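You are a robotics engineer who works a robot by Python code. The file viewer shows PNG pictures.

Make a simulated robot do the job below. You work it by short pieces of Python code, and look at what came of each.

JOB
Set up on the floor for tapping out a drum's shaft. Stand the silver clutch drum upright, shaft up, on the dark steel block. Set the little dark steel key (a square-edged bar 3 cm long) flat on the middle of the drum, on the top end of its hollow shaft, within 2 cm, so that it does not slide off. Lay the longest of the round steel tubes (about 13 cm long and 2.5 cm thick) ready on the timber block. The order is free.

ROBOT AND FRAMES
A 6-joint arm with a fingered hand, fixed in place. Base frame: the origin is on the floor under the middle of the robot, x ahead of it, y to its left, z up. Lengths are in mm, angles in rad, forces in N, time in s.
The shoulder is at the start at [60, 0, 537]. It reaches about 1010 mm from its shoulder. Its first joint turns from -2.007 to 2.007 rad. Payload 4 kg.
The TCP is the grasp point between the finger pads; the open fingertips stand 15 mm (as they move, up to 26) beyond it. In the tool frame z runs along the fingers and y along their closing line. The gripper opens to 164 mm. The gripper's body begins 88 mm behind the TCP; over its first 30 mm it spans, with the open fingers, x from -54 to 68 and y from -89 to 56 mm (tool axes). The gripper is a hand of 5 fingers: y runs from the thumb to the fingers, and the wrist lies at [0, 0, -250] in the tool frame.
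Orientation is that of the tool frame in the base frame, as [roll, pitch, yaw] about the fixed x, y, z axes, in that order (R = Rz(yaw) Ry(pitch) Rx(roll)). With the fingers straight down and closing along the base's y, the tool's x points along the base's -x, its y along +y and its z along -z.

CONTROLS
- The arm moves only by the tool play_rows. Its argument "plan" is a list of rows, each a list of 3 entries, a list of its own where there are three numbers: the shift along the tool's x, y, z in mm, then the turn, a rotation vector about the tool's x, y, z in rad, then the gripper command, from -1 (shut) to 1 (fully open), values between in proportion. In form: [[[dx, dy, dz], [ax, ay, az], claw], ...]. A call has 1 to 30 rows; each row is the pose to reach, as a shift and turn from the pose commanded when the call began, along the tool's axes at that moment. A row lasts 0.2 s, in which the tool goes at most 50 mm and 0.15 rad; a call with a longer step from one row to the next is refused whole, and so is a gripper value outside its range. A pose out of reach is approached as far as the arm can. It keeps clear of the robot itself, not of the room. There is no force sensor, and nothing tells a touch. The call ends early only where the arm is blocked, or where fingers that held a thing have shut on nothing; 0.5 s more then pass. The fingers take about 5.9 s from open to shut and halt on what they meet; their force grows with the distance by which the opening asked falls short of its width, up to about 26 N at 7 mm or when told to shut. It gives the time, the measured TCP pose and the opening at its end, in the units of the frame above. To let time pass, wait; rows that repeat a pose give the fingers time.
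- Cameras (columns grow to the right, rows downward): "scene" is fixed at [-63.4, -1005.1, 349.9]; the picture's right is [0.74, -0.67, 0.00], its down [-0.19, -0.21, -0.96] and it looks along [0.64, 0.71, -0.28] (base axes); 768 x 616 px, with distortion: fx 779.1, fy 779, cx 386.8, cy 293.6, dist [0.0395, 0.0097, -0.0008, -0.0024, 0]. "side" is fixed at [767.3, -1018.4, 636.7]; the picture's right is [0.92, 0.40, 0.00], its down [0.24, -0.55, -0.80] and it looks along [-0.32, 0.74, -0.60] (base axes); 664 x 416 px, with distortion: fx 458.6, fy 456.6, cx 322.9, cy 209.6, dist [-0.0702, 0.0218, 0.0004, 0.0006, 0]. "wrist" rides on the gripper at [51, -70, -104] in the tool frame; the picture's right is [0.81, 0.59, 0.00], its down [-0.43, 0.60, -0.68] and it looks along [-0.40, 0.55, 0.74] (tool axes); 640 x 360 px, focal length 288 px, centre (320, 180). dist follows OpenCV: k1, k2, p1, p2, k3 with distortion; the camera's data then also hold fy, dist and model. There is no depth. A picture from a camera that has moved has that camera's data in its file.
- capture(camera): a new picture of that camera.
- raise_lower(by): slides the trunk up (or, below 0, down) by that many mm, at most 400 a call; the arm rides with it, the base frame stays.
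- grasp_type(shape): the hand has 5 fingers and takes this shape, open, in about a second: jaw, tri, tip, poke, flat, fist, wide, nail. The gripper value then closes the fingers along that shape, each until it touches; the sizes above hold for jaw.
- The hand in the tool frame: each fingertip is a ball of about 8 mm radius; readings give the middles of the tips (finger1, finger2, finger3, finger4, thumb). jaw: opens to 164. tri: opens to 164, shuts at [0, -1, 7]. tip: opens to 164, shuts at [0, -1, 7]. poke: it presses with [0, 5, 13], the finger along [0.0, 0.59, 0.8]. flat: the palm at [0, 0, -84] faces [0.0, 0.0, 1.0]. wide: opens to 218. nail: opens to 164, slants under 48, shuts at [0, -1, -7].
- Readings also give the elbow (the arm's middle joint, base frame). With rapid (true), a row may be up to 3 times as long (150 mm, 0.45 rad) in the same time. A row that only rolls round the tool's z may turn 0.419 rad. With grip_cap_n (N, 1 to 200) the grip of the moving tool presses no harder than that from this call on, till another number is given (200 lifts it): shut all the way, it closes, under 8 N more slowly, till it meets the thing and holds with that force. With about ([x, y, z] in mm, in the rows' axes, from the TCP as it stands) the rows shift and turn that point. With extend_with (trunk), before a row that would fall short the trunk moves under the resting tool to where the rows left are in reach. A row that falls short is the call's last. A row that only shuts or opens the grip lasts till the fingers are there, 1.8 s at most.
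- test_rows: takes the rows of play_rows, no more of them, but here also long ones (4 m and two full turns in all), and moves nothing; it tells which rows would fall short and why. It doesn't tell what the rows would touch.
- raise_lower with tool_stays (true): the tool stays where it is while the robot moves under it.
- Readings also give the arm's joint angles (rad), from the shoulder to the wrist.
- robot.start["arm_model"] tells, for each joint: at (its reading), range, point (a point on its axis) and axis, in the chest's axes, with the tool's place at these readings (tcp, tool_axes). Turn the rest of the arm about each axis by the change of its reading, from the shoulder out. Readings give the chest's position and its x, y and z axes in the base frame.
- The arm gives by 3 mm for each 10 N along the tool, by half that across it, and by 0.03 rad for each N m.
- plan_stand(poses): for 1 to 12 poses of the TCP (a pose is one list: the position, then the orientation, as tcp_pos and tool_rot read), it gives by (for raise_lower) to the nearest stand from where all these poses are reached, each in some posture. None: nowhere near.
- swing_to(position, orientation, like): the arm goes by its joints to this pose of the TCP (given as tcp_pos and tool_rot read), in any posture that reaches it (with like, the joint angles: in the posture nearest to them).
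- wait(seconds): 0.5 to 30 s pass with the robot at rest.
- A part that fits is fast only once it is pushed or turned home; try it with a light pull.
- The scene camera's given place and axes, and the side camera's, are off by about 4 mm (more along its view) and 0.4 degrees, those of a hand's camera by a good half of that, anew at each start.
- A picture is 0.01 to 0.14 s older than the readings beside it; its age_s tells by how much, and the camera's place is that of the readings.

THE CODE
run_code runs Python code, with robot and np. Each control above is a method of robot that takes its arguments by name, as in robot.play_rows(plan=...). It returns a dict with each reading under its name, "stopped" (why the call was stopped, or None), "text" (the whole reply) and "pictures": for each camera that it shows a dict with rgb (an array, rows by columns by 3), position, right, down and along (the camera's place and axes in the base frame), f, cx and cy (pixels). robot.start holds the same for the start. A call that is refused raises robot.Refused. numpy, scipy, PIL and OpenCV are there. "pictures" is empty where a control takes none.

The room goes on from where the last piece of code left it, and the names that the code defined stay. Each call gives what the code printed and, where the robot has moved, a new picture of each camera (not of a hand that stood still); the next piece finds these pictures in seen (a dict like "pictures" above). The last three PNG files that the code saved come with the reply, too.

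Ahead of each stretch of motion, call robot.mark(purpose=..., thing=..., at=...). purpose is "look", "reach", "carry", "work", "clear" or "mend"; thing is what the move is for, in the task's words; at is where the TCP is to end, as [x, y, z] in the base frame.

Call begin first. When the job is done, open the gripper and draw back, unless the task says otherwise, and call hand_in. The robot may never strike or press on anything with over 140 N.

Request:
begin()

```text
The code runs in /workdir/runs/start0.
t: 0.0
tcp_pos: [515.2, -35.6, 247.8]
tool_rot: [-3.14, -0.002, 3.141]
grip_width: 164.1
shape: jaw
fingertips: [[85.4, -28.1, 7.5], [53.0, 73.2, 6.1], [-52.9, 72.9, 7.7], [-85.3, -28.1, 7.3], [-0.5, -89.7, 7.2]]
joint angles: [0.079, 0.524, 0.0, 2.065, 0.0, 0.552, -1.648]
elbow: [271.6, -15.1, 823.4]
trunk travel left (down, up): [-65.0, 925.0]
chest position: [0.2, -0.2, 537.3]
chest axes: [[1.0, -0.0002, -0.0014], [0.0002, 1.0, -0.0007], [0.0014, 0.0007, 1.0]]
at 0 s; pictures: scene, wrist, side
```

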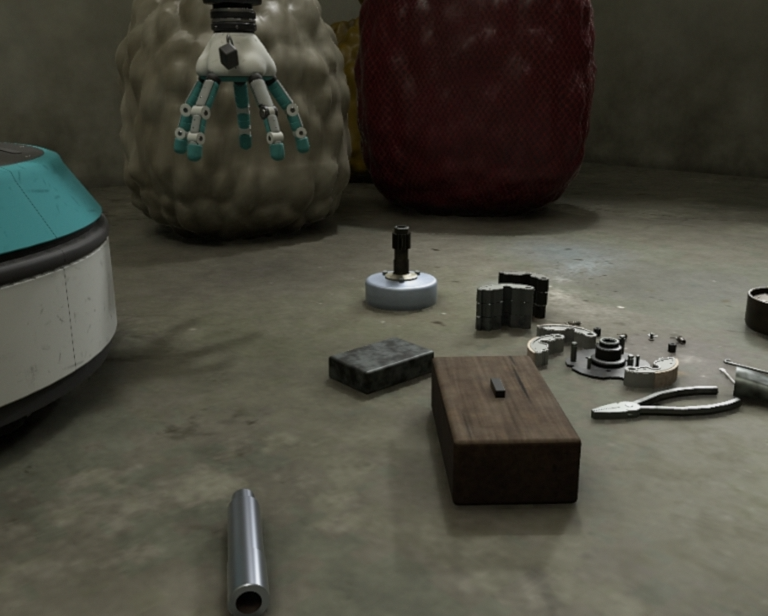

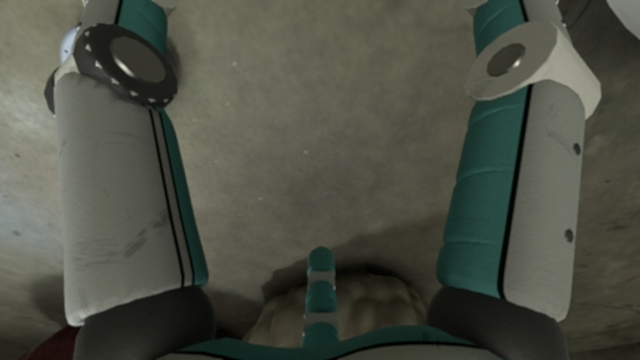

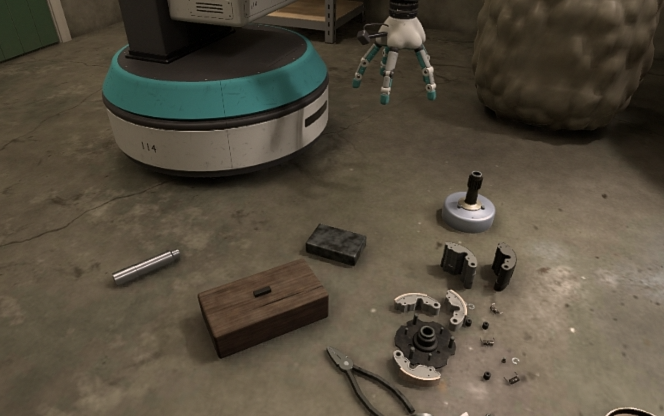

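```python
import cv2, json
from PIL import Image
S=robot.start
print({k:(v if k not in('pictures','text') else None) for k,v in S.items()})
for c,p in S['pictures'].items():
    print(c,{k:(v if k!='rgb' else v.shape) for k,v in p.items()})
P0=S['pictures']
def up(p,box,s,name):
    x0,y0,x1,y1=box
    im=cv2.resize(p['rgb'][y0:y1,x0:x1],None,fx=s,fy=s,interpolation=cv2.INTER_CUBIC)
    Image.fromarray(im).save(name)
up(P0['scene'],(0,0,768,616),2,'a.png')
up(P0['side'],(0,0,664,416),2.4,'b.png')
```

```text
{'stopped': None, 'text': None, 't': 0.0, 'tcp_pos': [515.2, -35.6, 247.8], 'tool_rot': [-3.14, -0.002, 3.141], 'grip_width': 164.1, 'shape': 'jaw', 'fingertips': [[85.4, -28.1, 7.5], [53.0, 73.2, 6.1], [-52.9, 72.9, 7.7], [-85.3, -28.1, 7.3], [-0.5, -89.7, 7.2]], 'joint angles': [0.079, 0.524, 0.0, 2.065, 0.0, 0.552, -1.648], 'elbow': [271.6, -15.1, 823.4], 'trunk travel left (down, up)': [-65.0, 925.0], 'chest position': [0.2, -0.2, 537.3], 'chest axes': [[1.0, -0.0002, -0.0014], [0.0002, 1.0, -0.0007], [0.0014, 0.0007, 1.0]], 'pictures': None, 'arm_model': {'at': [0.07784, 0.5243, 0.0, 2.06542, -0.00017, 0.55152, -1.64829], 'range': [[-1.95477, 1.95477], [-0.31416, 2.70526], [0.0, 0.0], [0.03491, 2.56563], [-2.86234, 2.86234], [-1.41372, 1.41372], [-3.00197, 3.00197]], 'point': [[59.4, -0.3, -99.6], [59.2, -0.4, 0.4], [111.9, -4.5, 92.1], [268.5, -16.9, 286.6], [369.3, -24.7, 197.0], [513.3, -35.7, -36.9], [513.5, -35.7, -106.9]], 'axis': [[0.0014, 0.0007, -1.0], [0.0777, 0.997, 0.0008], [0.0, 0.0, 0.0], [0.0777, 0.997, 0.0008], [0.5239, -0.0402, -0.8508], [0.0775, 0.997, 0.0006], [0.0018, 0.0005, -1.0]], 'slides': [False, False, False, False, False, False, False], 'tcp': [513.8, -35.6, -286.9], 'tool_axes': [[-1.0, 0.0001, -0.0018], [0.0001, 1.0, 0.0005], [0.0018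, 0.0005, -1.0]]}}
scene {'position': array([  -63.4, -1005.1,   349.9]), 'right': array([ 0.7433, -0.6689,  0.    ]), 'down': array([-0.1896, -0.2107, -0.959 ]), 'along': array([ 0.6415,  0.7129, -0.2834]), 'f': 779.1, 'cx': 386.8, 'cy': 293.6, 'fy': 779.0, 'dist': array([ 0.0395,  0.0097, -0.0008, -0.0024,  0.    ]), 'model': 'radial', 'age_s': 0.038, 'rgb': (616, 768, 3)}
wrist {'position': array([ 463.5, -107.2,  353.7]), 'right': array([-8.088e-01,  5.880e-01, -3.000e-04]), 'down': array([0.4327, 0.5956, 0.6768]), 'along': array([ 0.3982,  0.5472, -0.7362]), 'f': 288.4, 'cx': 320.0, 'cy': 180.0, 'age_s': 0.024, 'rgb': (360, 640, 3)}
side {'position': array([  767.3, -1018.4,   636.7]), 'right': array([0.9158, 0.4015, 0.    ]), 'down': array([ 0.2393, -0.5459, -0.8029]), 'along': array([-0.3224,  0.7353, -0.5961]), 'f': 458.6, 'cx': 322.9, 'cy': 209.6, 'fy': 456.6, 'dist': array([-0.0702,  0.0218,  0.0004,  0.0006,  0.    ]), 'model': 'radial', 'age_s': 0.044, 'rgb': (416, 664, 3)}
at 0 s; pictures: a.png, b.png
```

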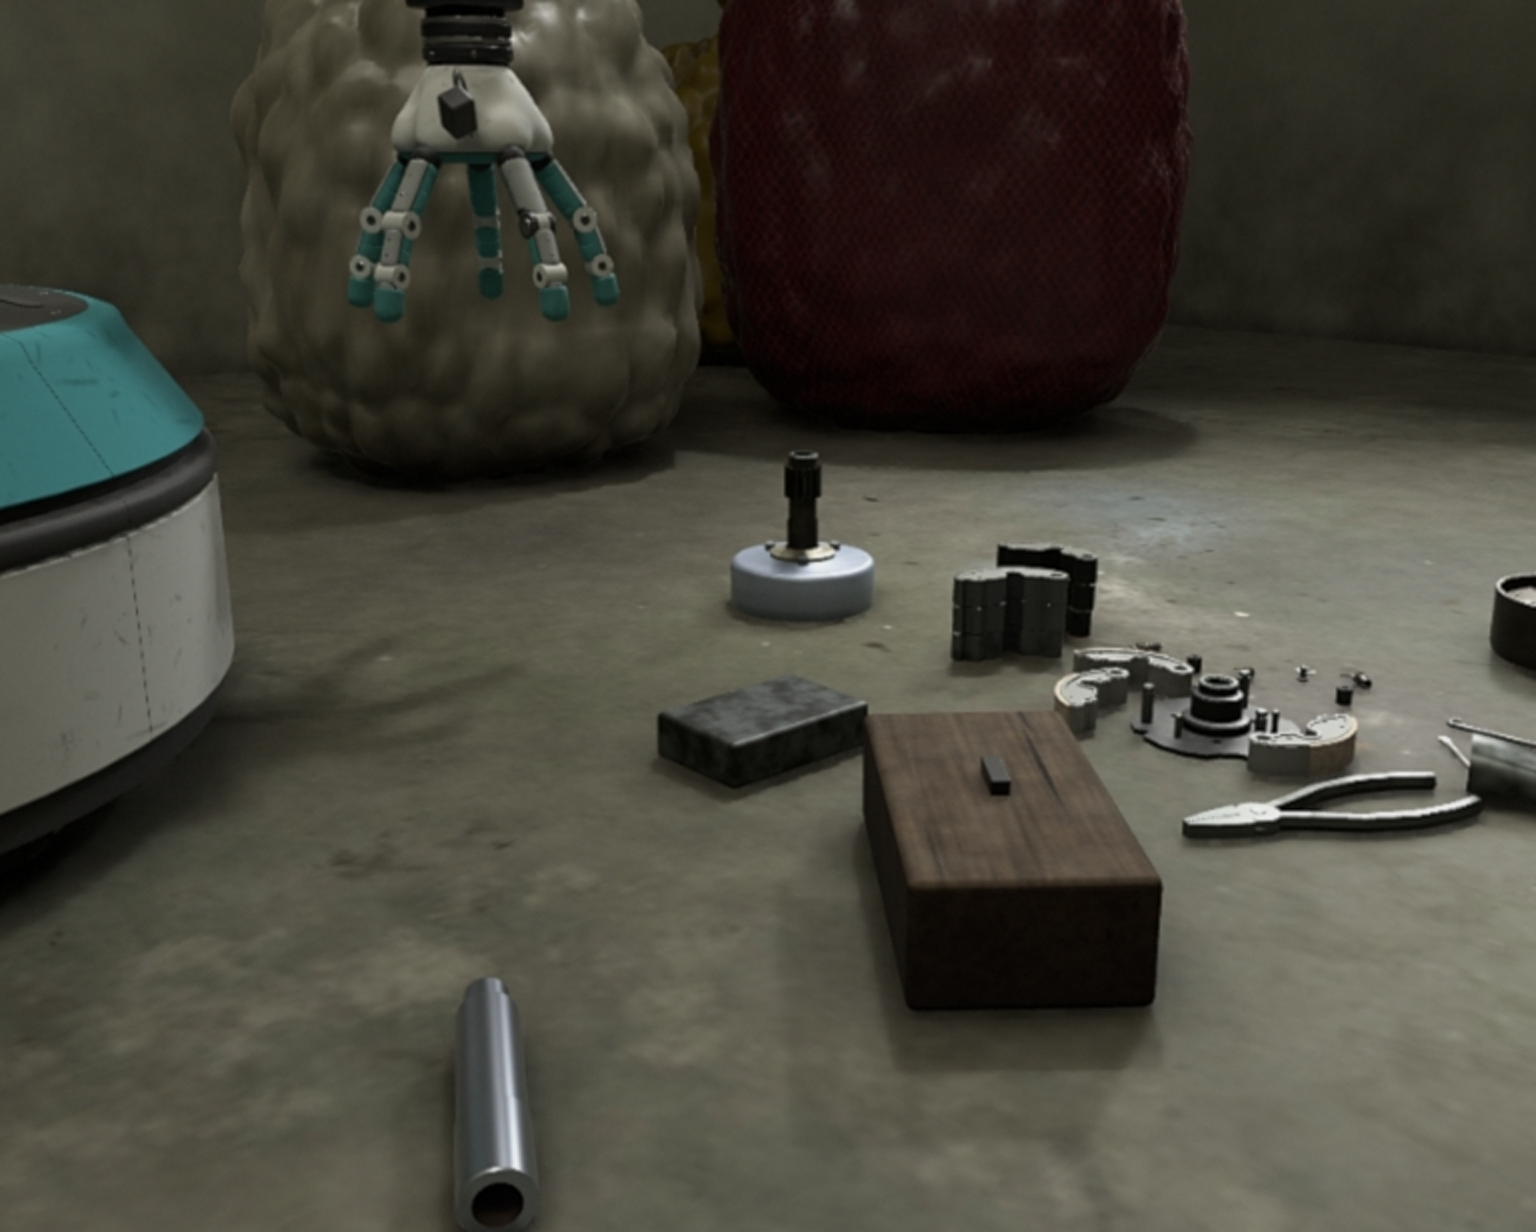

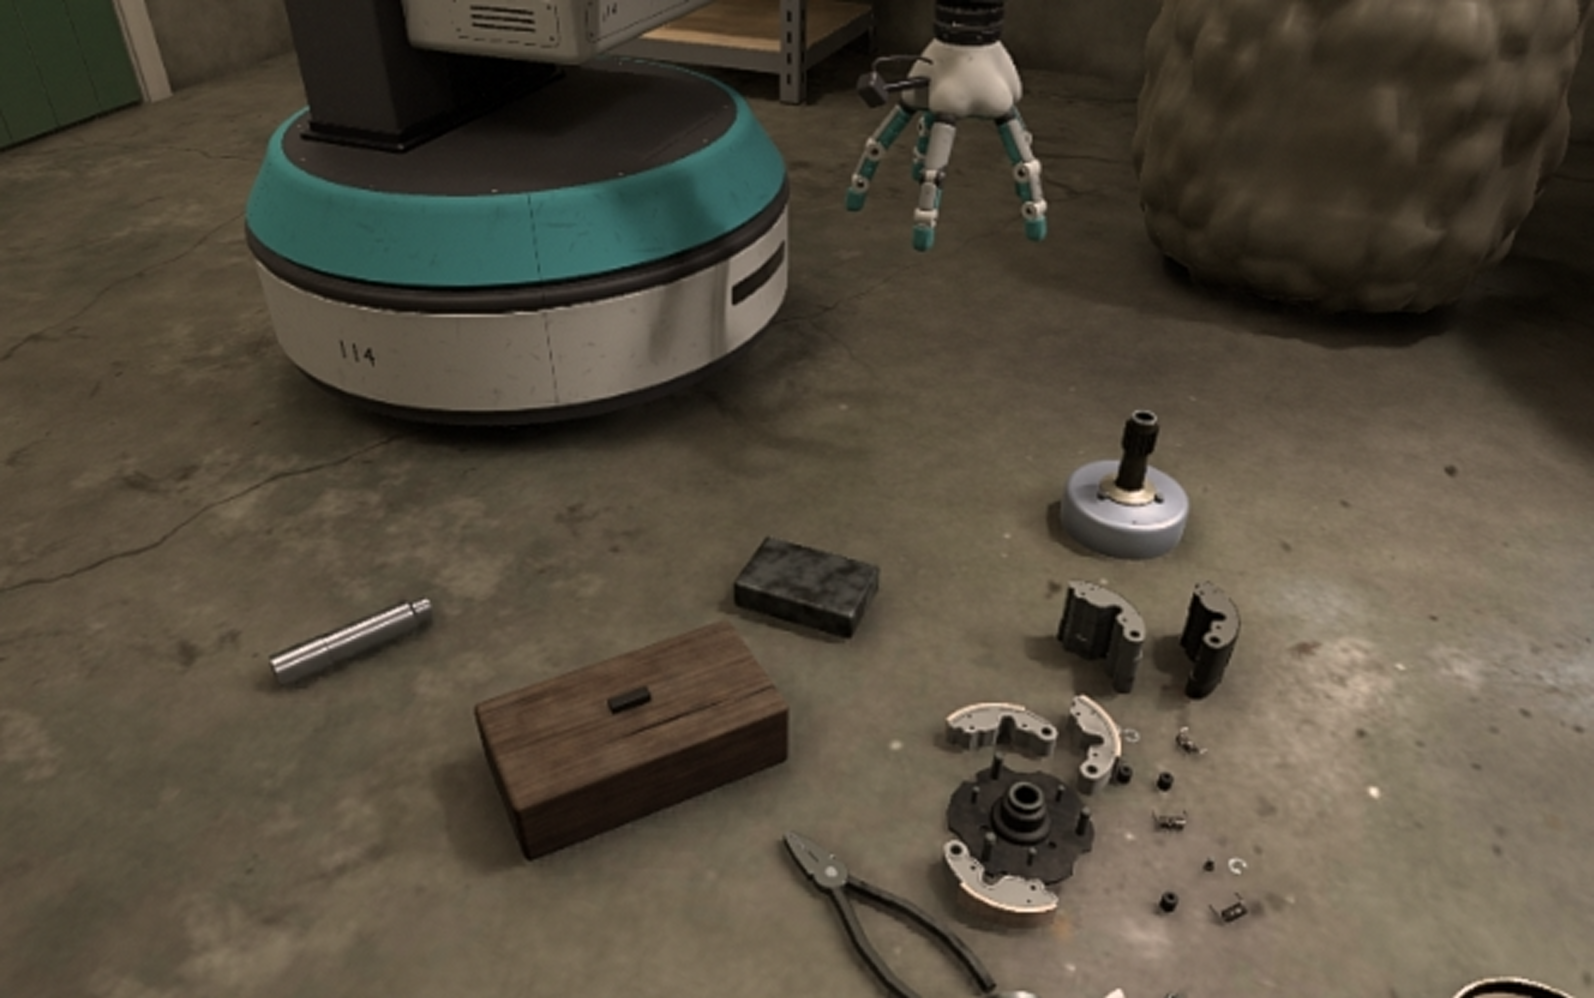

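```python
def Kd(p):
    K=np.array([[p['f'],0,p['cx']],[0,p.get('fy',p['f']),p['cy']],[0,0,1.]])
    return K,np.array(p.get('dist',np.zeros(5)),float)
def Rc(p): return np.array([p['right'],p['down'],p['along']],float)
def ray(p,uv):
    K,d=Kd(p)
    n=cv2.undistortPoints(np.array([[uv]],float),K,d)[0,0]
    v=Rc(p).T@np.array([n[0],n[1],1]); return np.array(p['position'],float),v/np.linalg.norm(v)
def onz(p,uv,z):
    o,v=ray(p,uv); return o+v*(z-o[2])/v[2]
def proj(p,X):
    K,d=Kd(p); X=np.atleast_2d(np.array(X,float))
    c=(X-p['position'])@Rc(p).T
    return cv2.projectPoints(c,np.zeros(3),np.zeros(3),K,d)[0].reshape(-1,2)
def tri(obs):
    A=np.zeros((3,3));b=np.zeros(3);rs=[ray(p,uv) for p,uv in obs]
    for o,v in rs:
        M=np.eye(3)-np.outer(v,v);A+=M;b+=M@o
    X=np.linalg.solve(A,b)
    return X,[float(np.linalg.norm(np.cross(X-o,v))) for o,v in rs]
def crop(p,box,s,name=None,gamma=1.0,pts=None,step=10):
    x0,y0,x1,y1=box
    im=p['rgb'][y0:y1,x0:x1].astype(float)/255
    im=(im**gamma*255).astype(np.uint8)
    im=cv2.resize(im,None,fx=s,fy=s,interpolation=cv2.INTER_CUBIC)
    im=np.ascontiguousarray(im)
    for x in range((x0//step+1)*step,x1,step):
        X=int((x-x0+0.5)*s); cv2.line(im,(X,0),(X,8),(255,255,0),1); cv2.putText(im,str(x),(X-14,22),0,0.4,(255,255,0),1)
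    for y in range((y0//step+1)*step,y1,step):
        Y=int((y-y0+0.5)*s); cv2.line(im,(0,Y),(8,Y),(255,255,0),1); cv2.putText(im,str(y),(10,Y+4),0,0.4,(255,255,0),1)
    if pts is not None:
        for u,v in pts:
            cv2.circle(im,(int(round((u-x0+0.5)*s-0.5)),int(round((v-y0+0.5)*s-0.5))),1,(255,0,0),-1)
    if name: Image.fromarray(im).save(name)
    return im
np.set_printoptions(precision=1,suppress=True)
crop(P0['scene'],(350,215,450,320),10,'a.png',0.6)
crop(P0['side'],(425,160,515,245),11,'b.png',0.6)
```

```text
at 0 s; pictures: a.png, b.png
```

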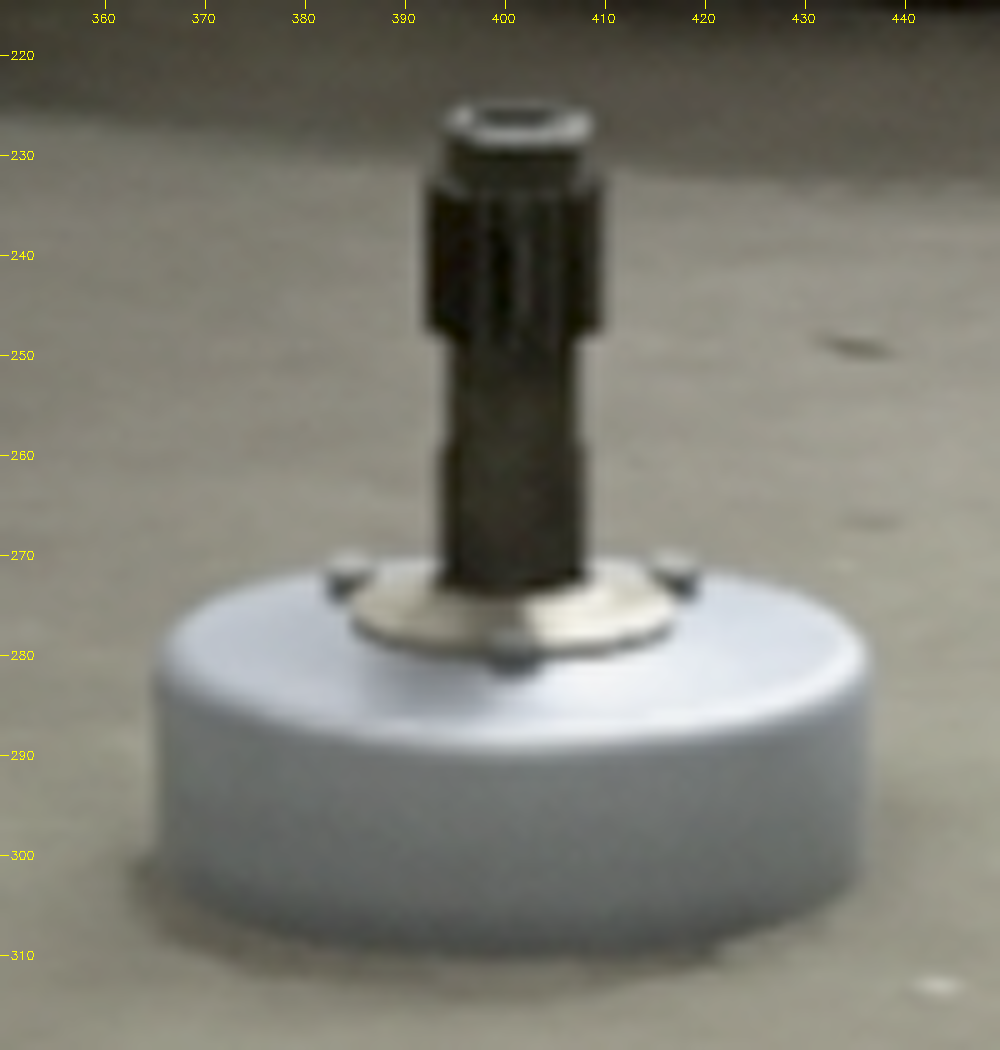

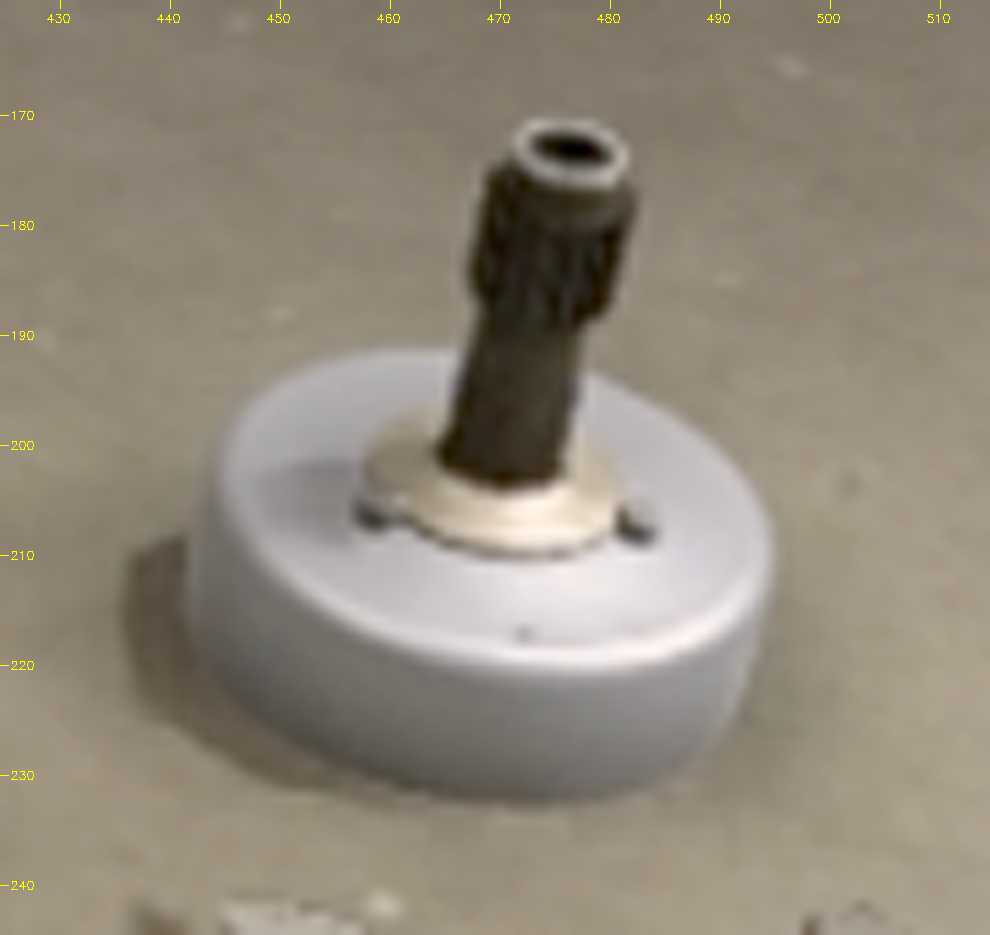

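```python
sc,sd=P0['scene'],P0['side']
print('shaft top',tri([(sc,(401.3,226.7)),(sd,(476.4,173.3))]))
print('shaft base',tri([(sc,(400.8,272.5)),(sd,(470.2,201))]))
crop(sc,(320,325,445,405),9,'a.png',0.6)
crop(sd,(295,215,380,275),13,'b.png',0.6)
```

```text
shaft top (array([ 738.1, -141. ,  116.7]), [8.825097260460563, 8.825097260460526])
shaft base (array([ 738.4, -139.7,   43.5]), [8.824811964184, 8.824811964184075])
at 0 s; pictures: a.png, b.png
```

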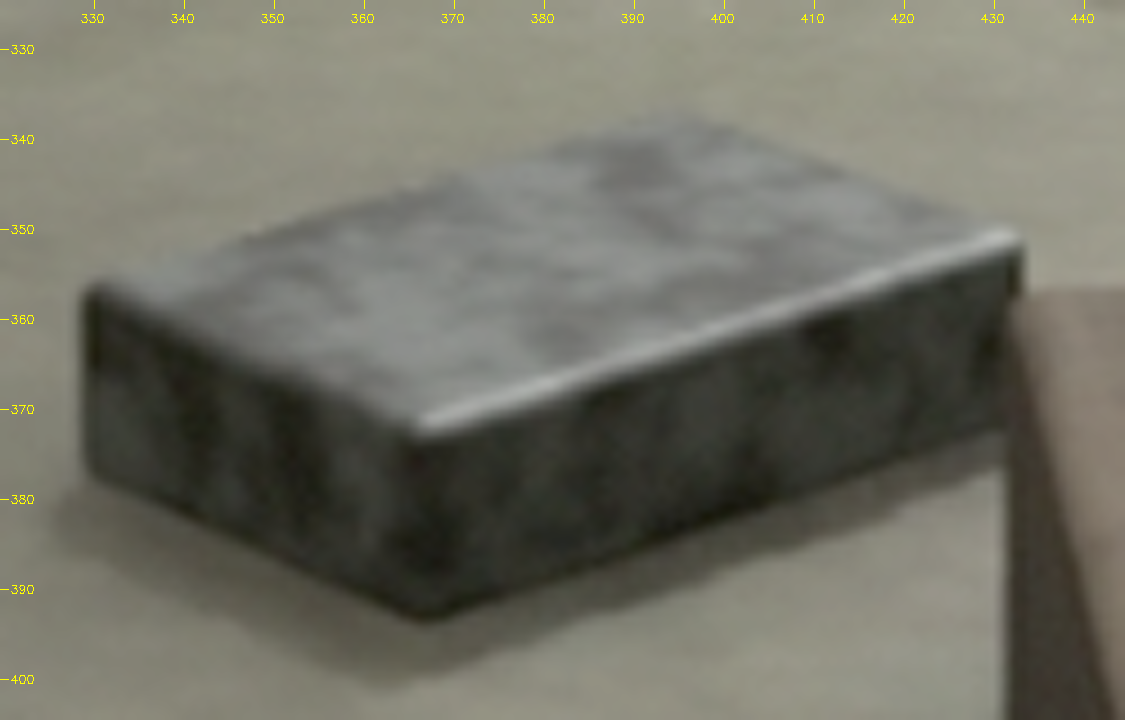

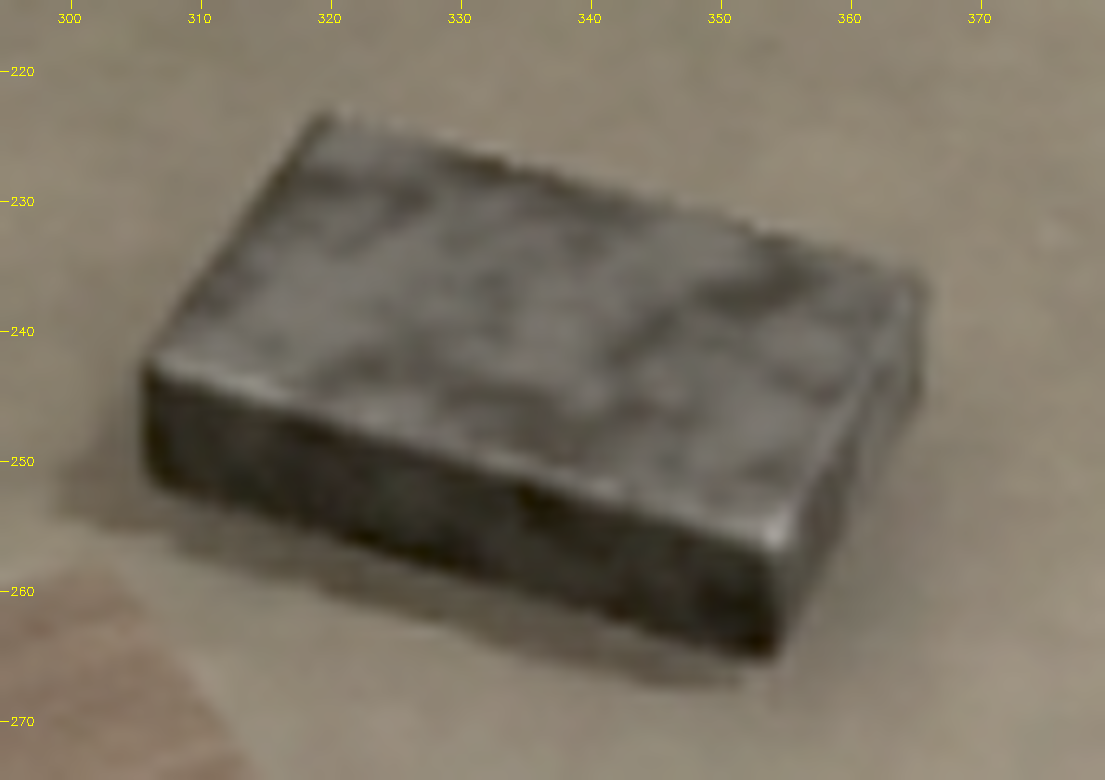

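```python
crop(sc,(420,345,595,515),6,'a.png',0.6)
crop(sd,(190,250,340,365),8,'b.png',0.6)
a=crop(sc,(478,368,518,408),16,None,0.6,step=5);b=crop(sd,(242,272,282,312),16,None,0.6,step=5)
Image.fromarray(np.hstack([a,b])).save('c.png')
```

```text
at 0 s; pictures: a.png, b.png, c.png
```

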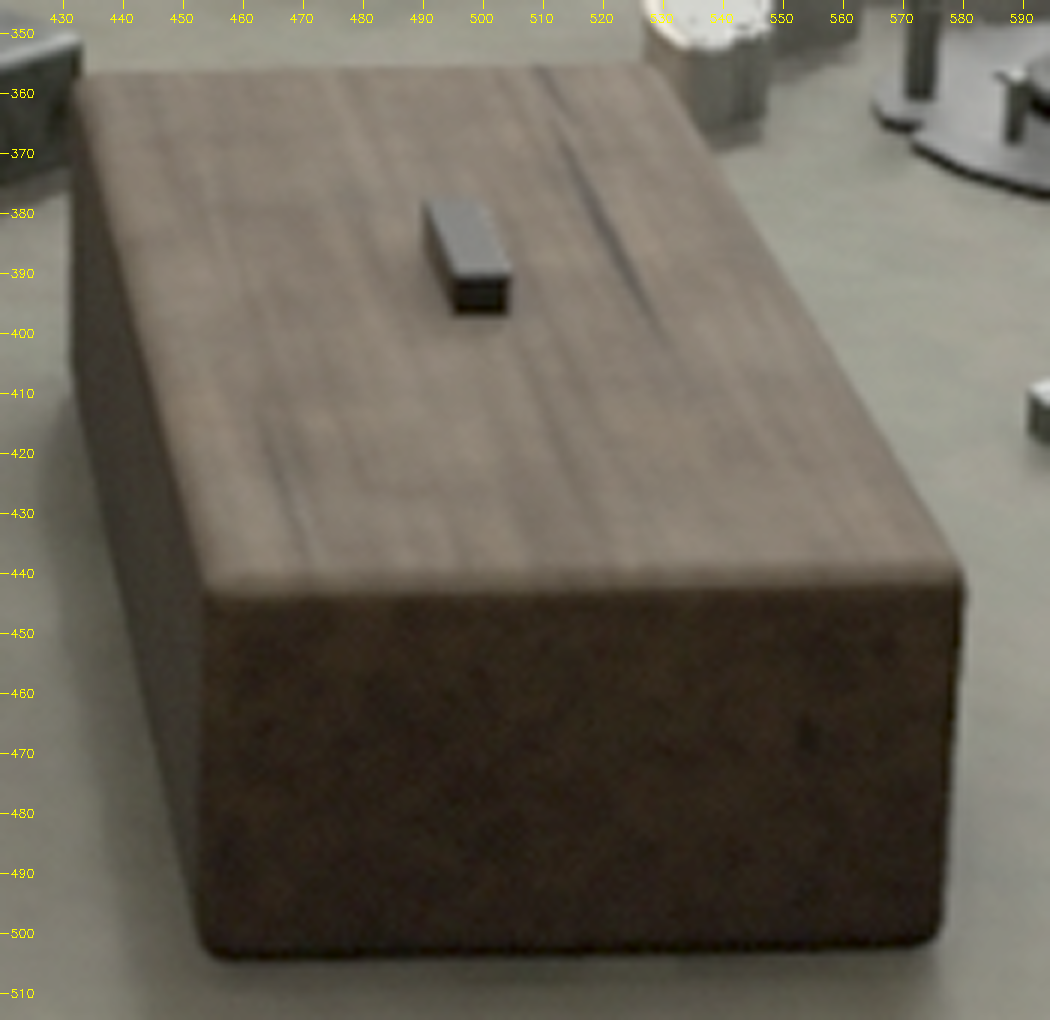

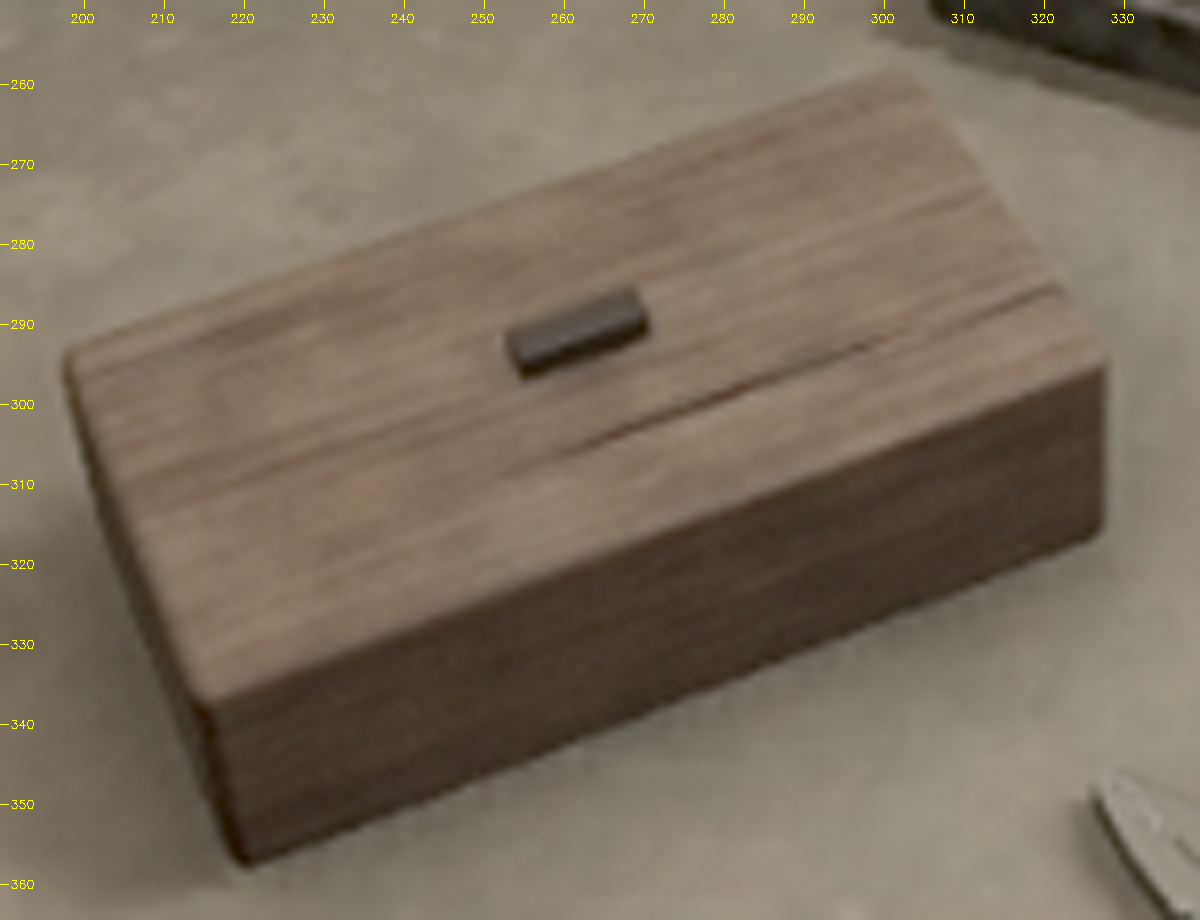

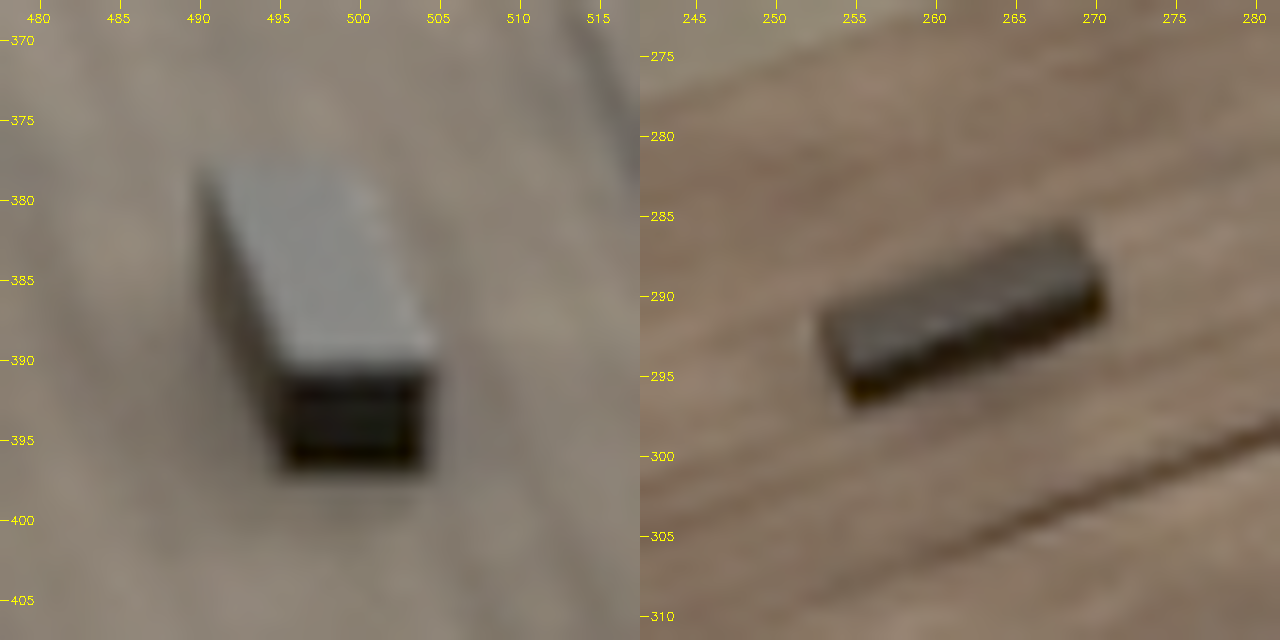

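```python
a=crop(sc,(210,480,290,616),7,None,0.7);b=crop(sd,(100,220,202,322),9,None,0.7)
Image.fromarray(np.hstack([a[:918],b])).save('a.png')
a=crop(sc,(160,60,320,170),7,'b.png',0.6);b=crop(sd,(340,30,450,115),10,'c.png',0.6)
```

```text
at 0 s; pictures: a.png, b.png, c.png
```

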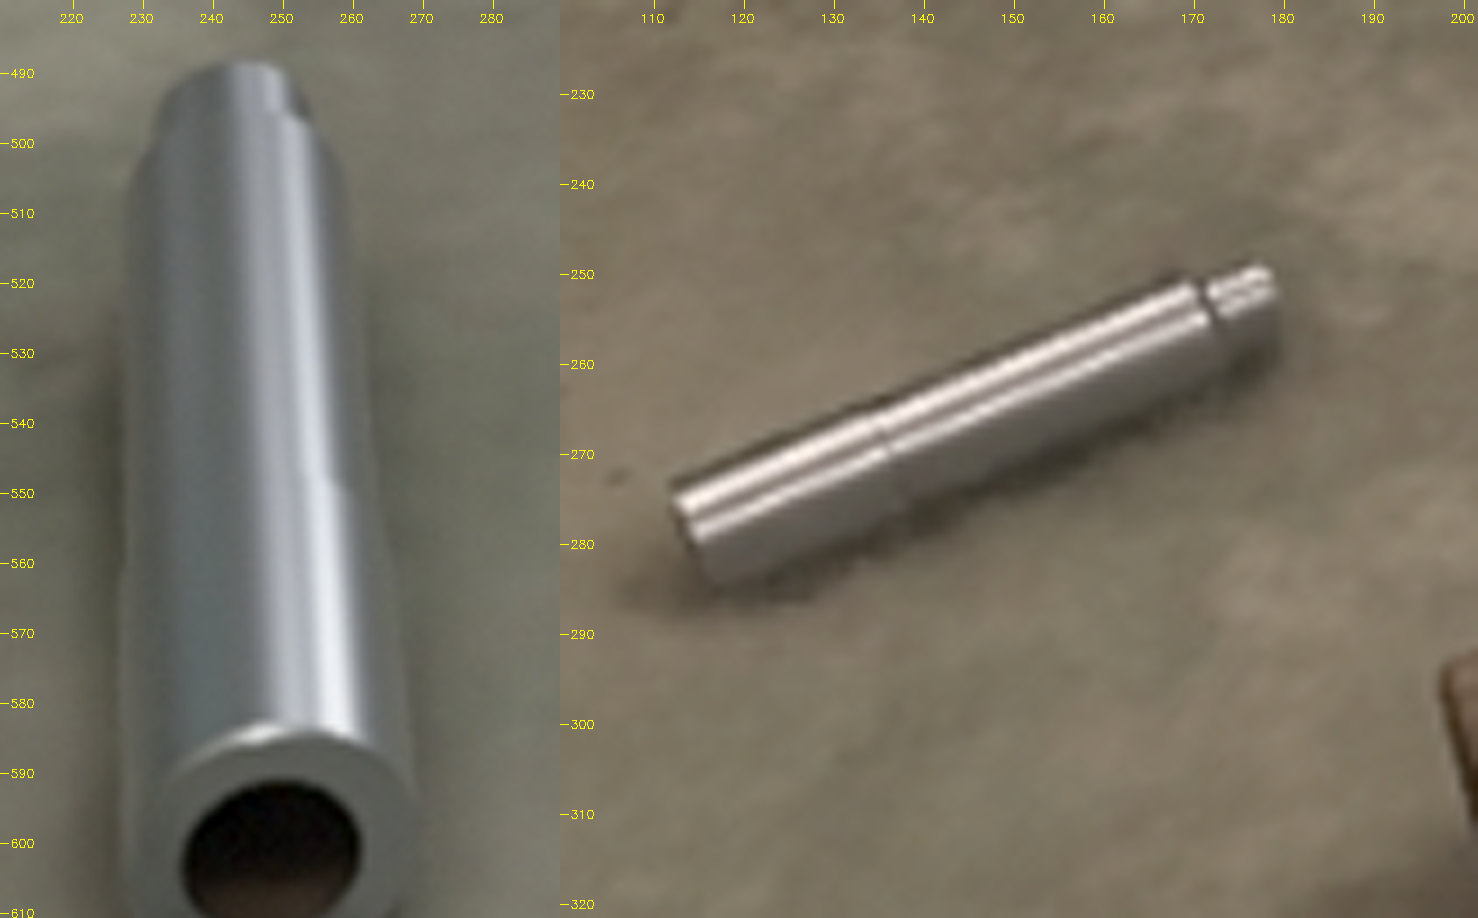

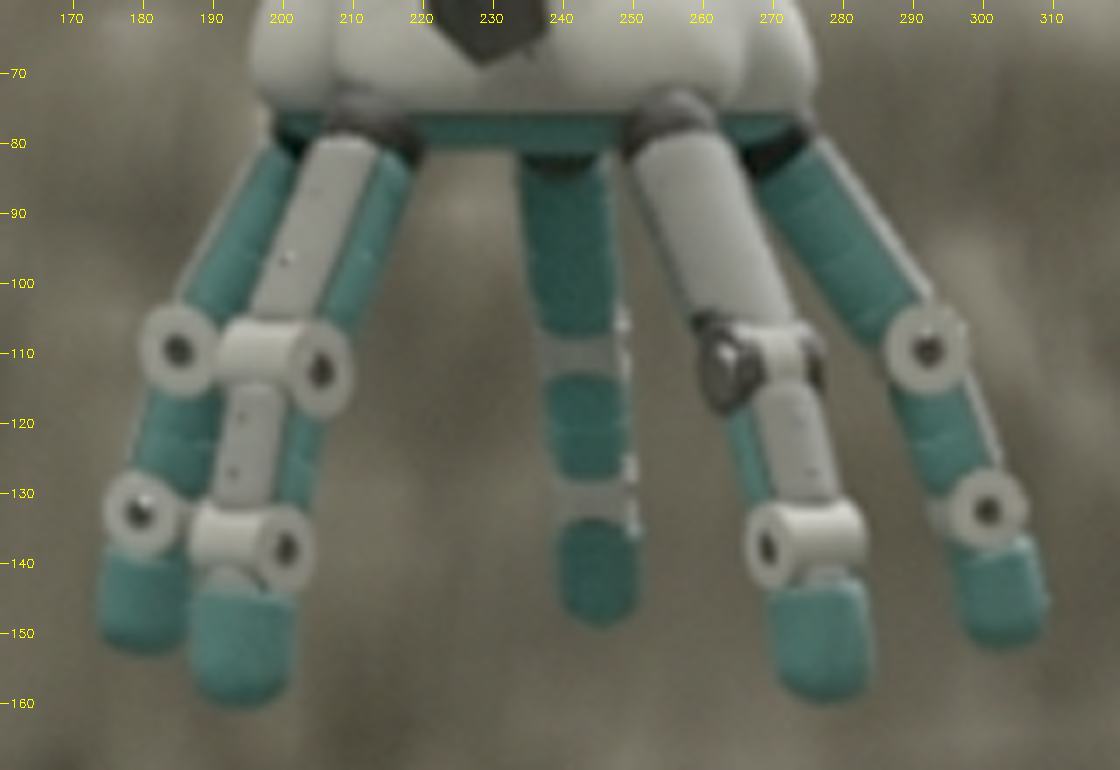

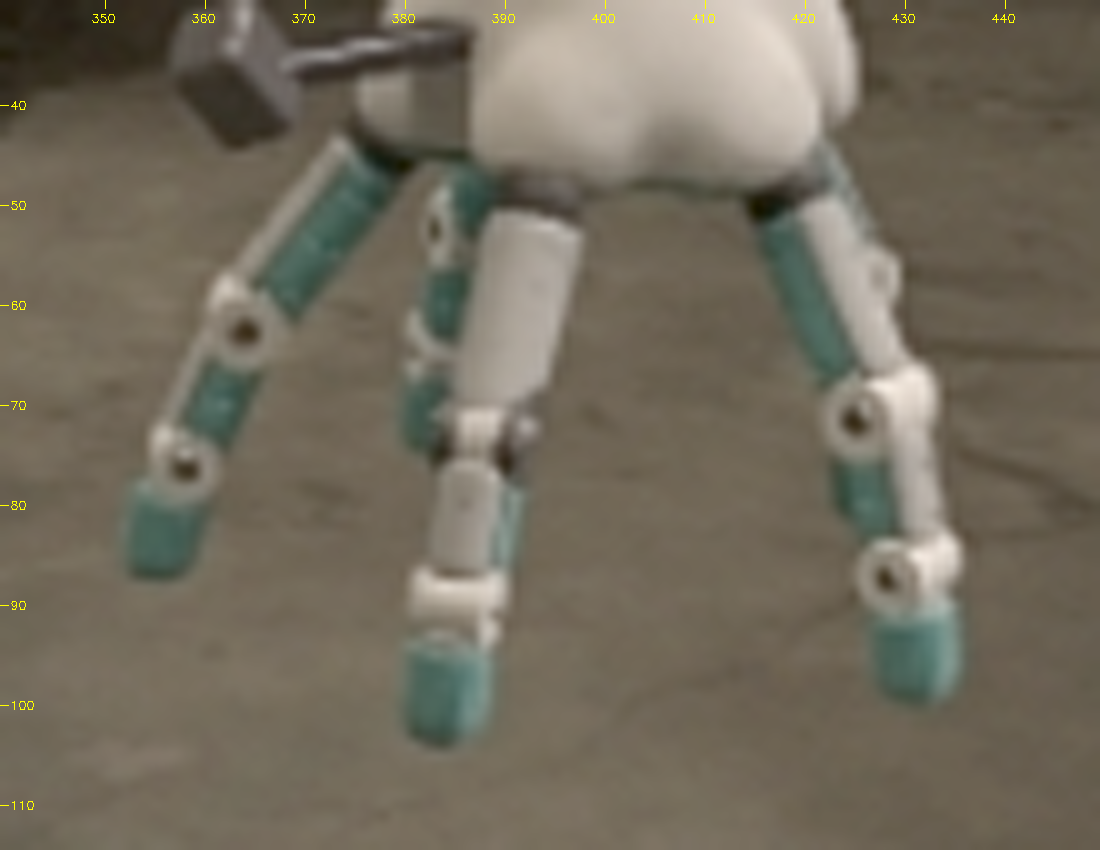

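```python
from scipy.spatial.transform import Rotation as Rot
from scipy.optimize import least_squares
def Rt(r): return Rot.from_euler('xyz',r['tool_rot']).as_matrix()
def tips(r): return np.array(r['tcp_pos'])+np.array(r['fingertips'])@Rt(r).T
T0=tips(S); print(T0); print(proj(sc,T0)); print(proj(sd,T0))
def adj(p,d):
    q=dict(p); R=Rot.from_rotvec(d[3:6]).as_matrix()
    q['position']=np.array(p['position'])+d[:3]
    for k in('right','down','along'): q[k]=R@np.array(p[k])
    return q
known=[('scene',T0[0],(194.2,153.8),1.2),('scene',T0[1],(179.7,146.8),1.2),('scene',T0[2],(245.2,143.5),1.2),('scene',T0[3],(302.5,146.2),1.2),('scene',T0[4],(277.2,153),1.2),
('side',T0[0],(355.6,83.7),1),('side',T0[4],(383.8,100),1),('side',T0[3],(431.2,96),1)]
def boxpt(b,s,z0=0):
    x,y,a,L,W,H=b; c,si=np.cos(a),np.sin(a)
    return np.array([x+c*s[0]*L/2-si*s[1]*W/2,y+si*s[0]*L/2+c*s[1]*W/2,z0+H*s[2]])
steel=[('scene',(-1,1,1),(328.5,356)),('scene',(-1,1,0),(328.8,377.3)),('scene',(-1,-1,1),(366.3,372)),('scene',(-1,-1,0),(366.7,394.3)),('scene',(1,-1,1),(433.8,350.5)),('scene',(1,1,1),(395.5,336.8)),
('side',(-1,1,1),(319.2,222.8)),('side',(-1,-1,1),(305.3,242.3)),('side',(-1,-1,0),(305.7,251.8)),('side',(1,-1,1),(354.7,255.7)),('side',(1,-1,0),(354.3,265.7)),('side',(1,1,1),(366.2,235.5))]
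timber=[('scene',(-1,1,1),(453.8,442)),('scene',(-1,1,0),(453,505)),('scene',(-1,-1,1),(581,439.8)),('scene',(-1,-1,0),(576.5,502)),('scene',(1,1,1),(431.8,356.5)),('scene',(1,-1,1),(528,355)),
('side',(-1,1,1),(197,293.2)),('side',(-1,-1,1),(215.2,338)),('side',(-1,-1,0),(219.5,358.7)),('side',(1,-1,1),(328.5,294.5)),('side',(1,-1,0),(327.7,316.3)),('side',(1,1,1),(302.5,257))]
key=[('scene',(-1,1,1),(495,390.3)),('scene',(-1,-1,1),(504.7,390)),('scene',(-1,1,0),(495,397.3)),('scene',(-1,-1,0),(504.3,397.2)),('scene',(1,1,1),(490.3,377.8)),('scene',(1,-1,1),(499.7,377.7)),
('side',(-1,1,1),(252.5,291)),('side',(-1,-1,0),(255,297.3)),('side',(1,-1,0),(271,291.3)),('side',(1,1,1),(268.6,285.3))]
def res(x):
    C={'scene':adj(sc,x[0:6]),'side':adj(sd,x[6:12])}
    r=[]
    for d,p in((x[0:6],sc),(x[6:12],sd)):
        r+=list((Rc(p)@d[:3])/np.array([3,3,6]))+list(d[3:]/0.005)
    for c,X,uv,s in known: r+=list((proj(C[c],X)[0]-uv)/s)
    for obs,b,z0 in((steel,x[12:18],0),(timber,x[18:24],0),(key,x[24:30],x[23])):
        for c,s,uv in obs: r+=list((proj(C[c],boxpt(b,s,z0))[0]-uv)/0.6)
    for c,uv,z in(('scene',(401.3,226.7),x[32]),('side',(476.4,173.3),x[32]),('scene',(400.8,272.5),x[33]),('side',(470.2,201),x[33])):
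        r+=list((proj(C[c],[x[30],x[31],z])[0]-uv)/0.5)
    return np.array(r)
x0=np.r_[np.zeros(12),540,-310,0.1,100,65,25,470,-520,0.9,200,100,60,470,-520,0.9,30,8,7,738,-140,116,43]
o=least_squares(res,x0,x_scale='jac'); X=o.x
np.set_printoptions(precision=3,suppress=True)
print(X[:6],X[6:12],'\nsteel',X[12:18],'\ntimber',X[18:24],'\nkey',X[24:30],'\ndrum',X[30:]);print(np.round(o.fun,1))
print(np.sqrt(np.diag(np.linalg.inv(o.jac.T@o.jac))))
```

```text
[[ 429.8  -63.7  240.5]
 [ 462.2   37.6  241.7]
 [ 568.1   37.3  239.9]
 [ 600.5  -63.8  240.4]
 [ 515.6 -125.3  240.7]]
[[184.2 149.7]
 [170.2 141.4]
 [235.5 138.4]
 [292.3 141.8]
 [266.7 149. ]]
[[355.3  86.5]
 [382.2  74. ]
 [424.8  81.3]
 [428.7  98.7]
 [382.9 102.4]]
[-4.114  0.134 -2.322  0.008 -0.004  0.008] [-2.223  6.465 -5.343 -0.004  0.002  0.001] 
steel [ 501.856 -351.468    0.006  105.915   68.16    25.653] 
timber [ 456.002 -567.227    0.886  196.595  103.379   57.73 ] 
key [ 456.602 -567.117    0.879   28.278    8.68     8.395] 
drum [ 732.425 -133.472  115.514   42.785]
[-1.   1.  -0.3  1.5 -0.7  1.7  0.2  0.1  1.4 -0.9  0.3  0.1  0.3  0.7
  0.6 -0.2 -0.1  0.  -0.7  0.4 -0.7  0.6  0.5 -0.   0.3 -0.4 -0.9 -0.2
  0.1  0.5  0.4 -1.   0.1  0.6 -0.2 -0.9  0.  -0.6 -0.3 -0.9 -0.6  0.2
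 -0.1 -0.2 -0.2 -0.3 -0.1  0.8 -0.3  0.  -0.1 -0.   1.1 -0.5 -0.   0.2
 -0.2 -0.9 -0.   0.8 -0.6 -0.6  1.4 -0.7 -0.1 -1.1 -1.2 -1.8  0.6  0.9
 -0.7 -1.1  0.5  0.  -0.8 -0.4  0.2 -0.7 -0.2 -0.5 -0.4  1.7 -0.2  1.7
 -0.3  0.5 -0.8  0.5  1.1  0.   0.8  1.   0.4  1.7  0.7  0.3 -0.4 -0.
  0.2  0.1  0.3 -0.2 -0.2  0.2]
[2.814 2.965 2.22  0.002 0.002 0.002 2.502 3.041 2.867 0.002 0.003 0.002
 1.193 1.791 0.007 0.748 0.781 0.499 1.435 2.027 0.003 0.9   0.547 0.452
 1.446 2.022 0.016 0.786 0.435 0.403 1.383 2.065 1.04  1.128]
at 0 s; pictures: none, as the robot has not moved
```

```python
DC={'scene':X[0:6].copy(),'side':X[6:12].copy()}
def cal(pics,c): return adj(pics[c],DC[c]) if c in DC else pics[c]
sc2,sd2=cal(P0,'scene'),cal(P0,'side')
def circ(c,r,z,n=72): 
    a=np.linspace(0,2*np.pi,n,endpoint=False); return np.c_[c[0]+r*np.cos(a),c[1]+r*np.sin(a),np.full(n,z)]
def drumpts(c,z0): return np.vstack([circ(c,56,z0,150),circ(c,56,z0+33,150),circ(c,11.3,z0+115.5,40),circ(c,7.5,z0+115.5,30),circ(c,13.8,z0+107,40),circ(c,13.8,z0+83,40)])
D=drumpts(X[30:32],0)
a=crop(sc2,(350,215,450,320),8,None,0.6,proj(sc2,D));b=crop(sd2,(425,160,515,244),10,None,0.6,proj(sd2,D))
Image.fromarray(np.hstack([a,b])).save('a.png')
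A=onz(sc2,(248.3,601.8),12.5);print('near end scene',A)
print('near end side',onz(sd2,(114.3,279),12.5),'far end side',onz(sd2,(178.7,253.2),12.5),'far scene top',onz(sc2,(243.5,488.3),12.5+9.5))
def tubepts(A,B,r=12.5):
    u=(B-A)/np.linalg.norm(B-A);w=np.cross(u,[0,0,1]);w/=np.linalg.norm(w);v=np.cross(w,u)
    a=np.linspace(0,2*np.pi,40)[:,None]
    return np.vstack([c+rr*(np.cos(a)*w+np.sin(a)*v) for c,rr in((A,r),(B-12*u,r-0.5),(B,9.5))])
B=onz(sd2,(178.7,253.2),12.5)
D=tubepts(A,B)
a=crop(sc2,(210,480,290,616),7,None,0.7,proj(sc2,D));b=crop(sd2,(100,220,202,322),9,None,0.7,proj(sd2,D))
Image.fromarray(np.hstack([a[:918],b])).save('b.png')
print(np.linalg.norm(B-A),np.arctan2(*(B-A)[1::-1]))
crop(sc2,(640,270,768,440),6,'c.png',0.7)
print(onz(sc2,(735,398),0),onz(sc2,(767,404),0))
```

```text
near end scene [ 154.435 -616.656   12.5  ]
near end side [ 155.267 -615.445   12.5  ] far end side [ 222.964 -505.441   12.5  ] far scene top [ 219.551 -504.753   22.   ]
130.63336966363948 1.0185567321114377
[ 743.518 -662.964    0.   ] [ 753.396 -692.736    0.   ]
at 0 s; pictures: a.png, b.png, c.png
```

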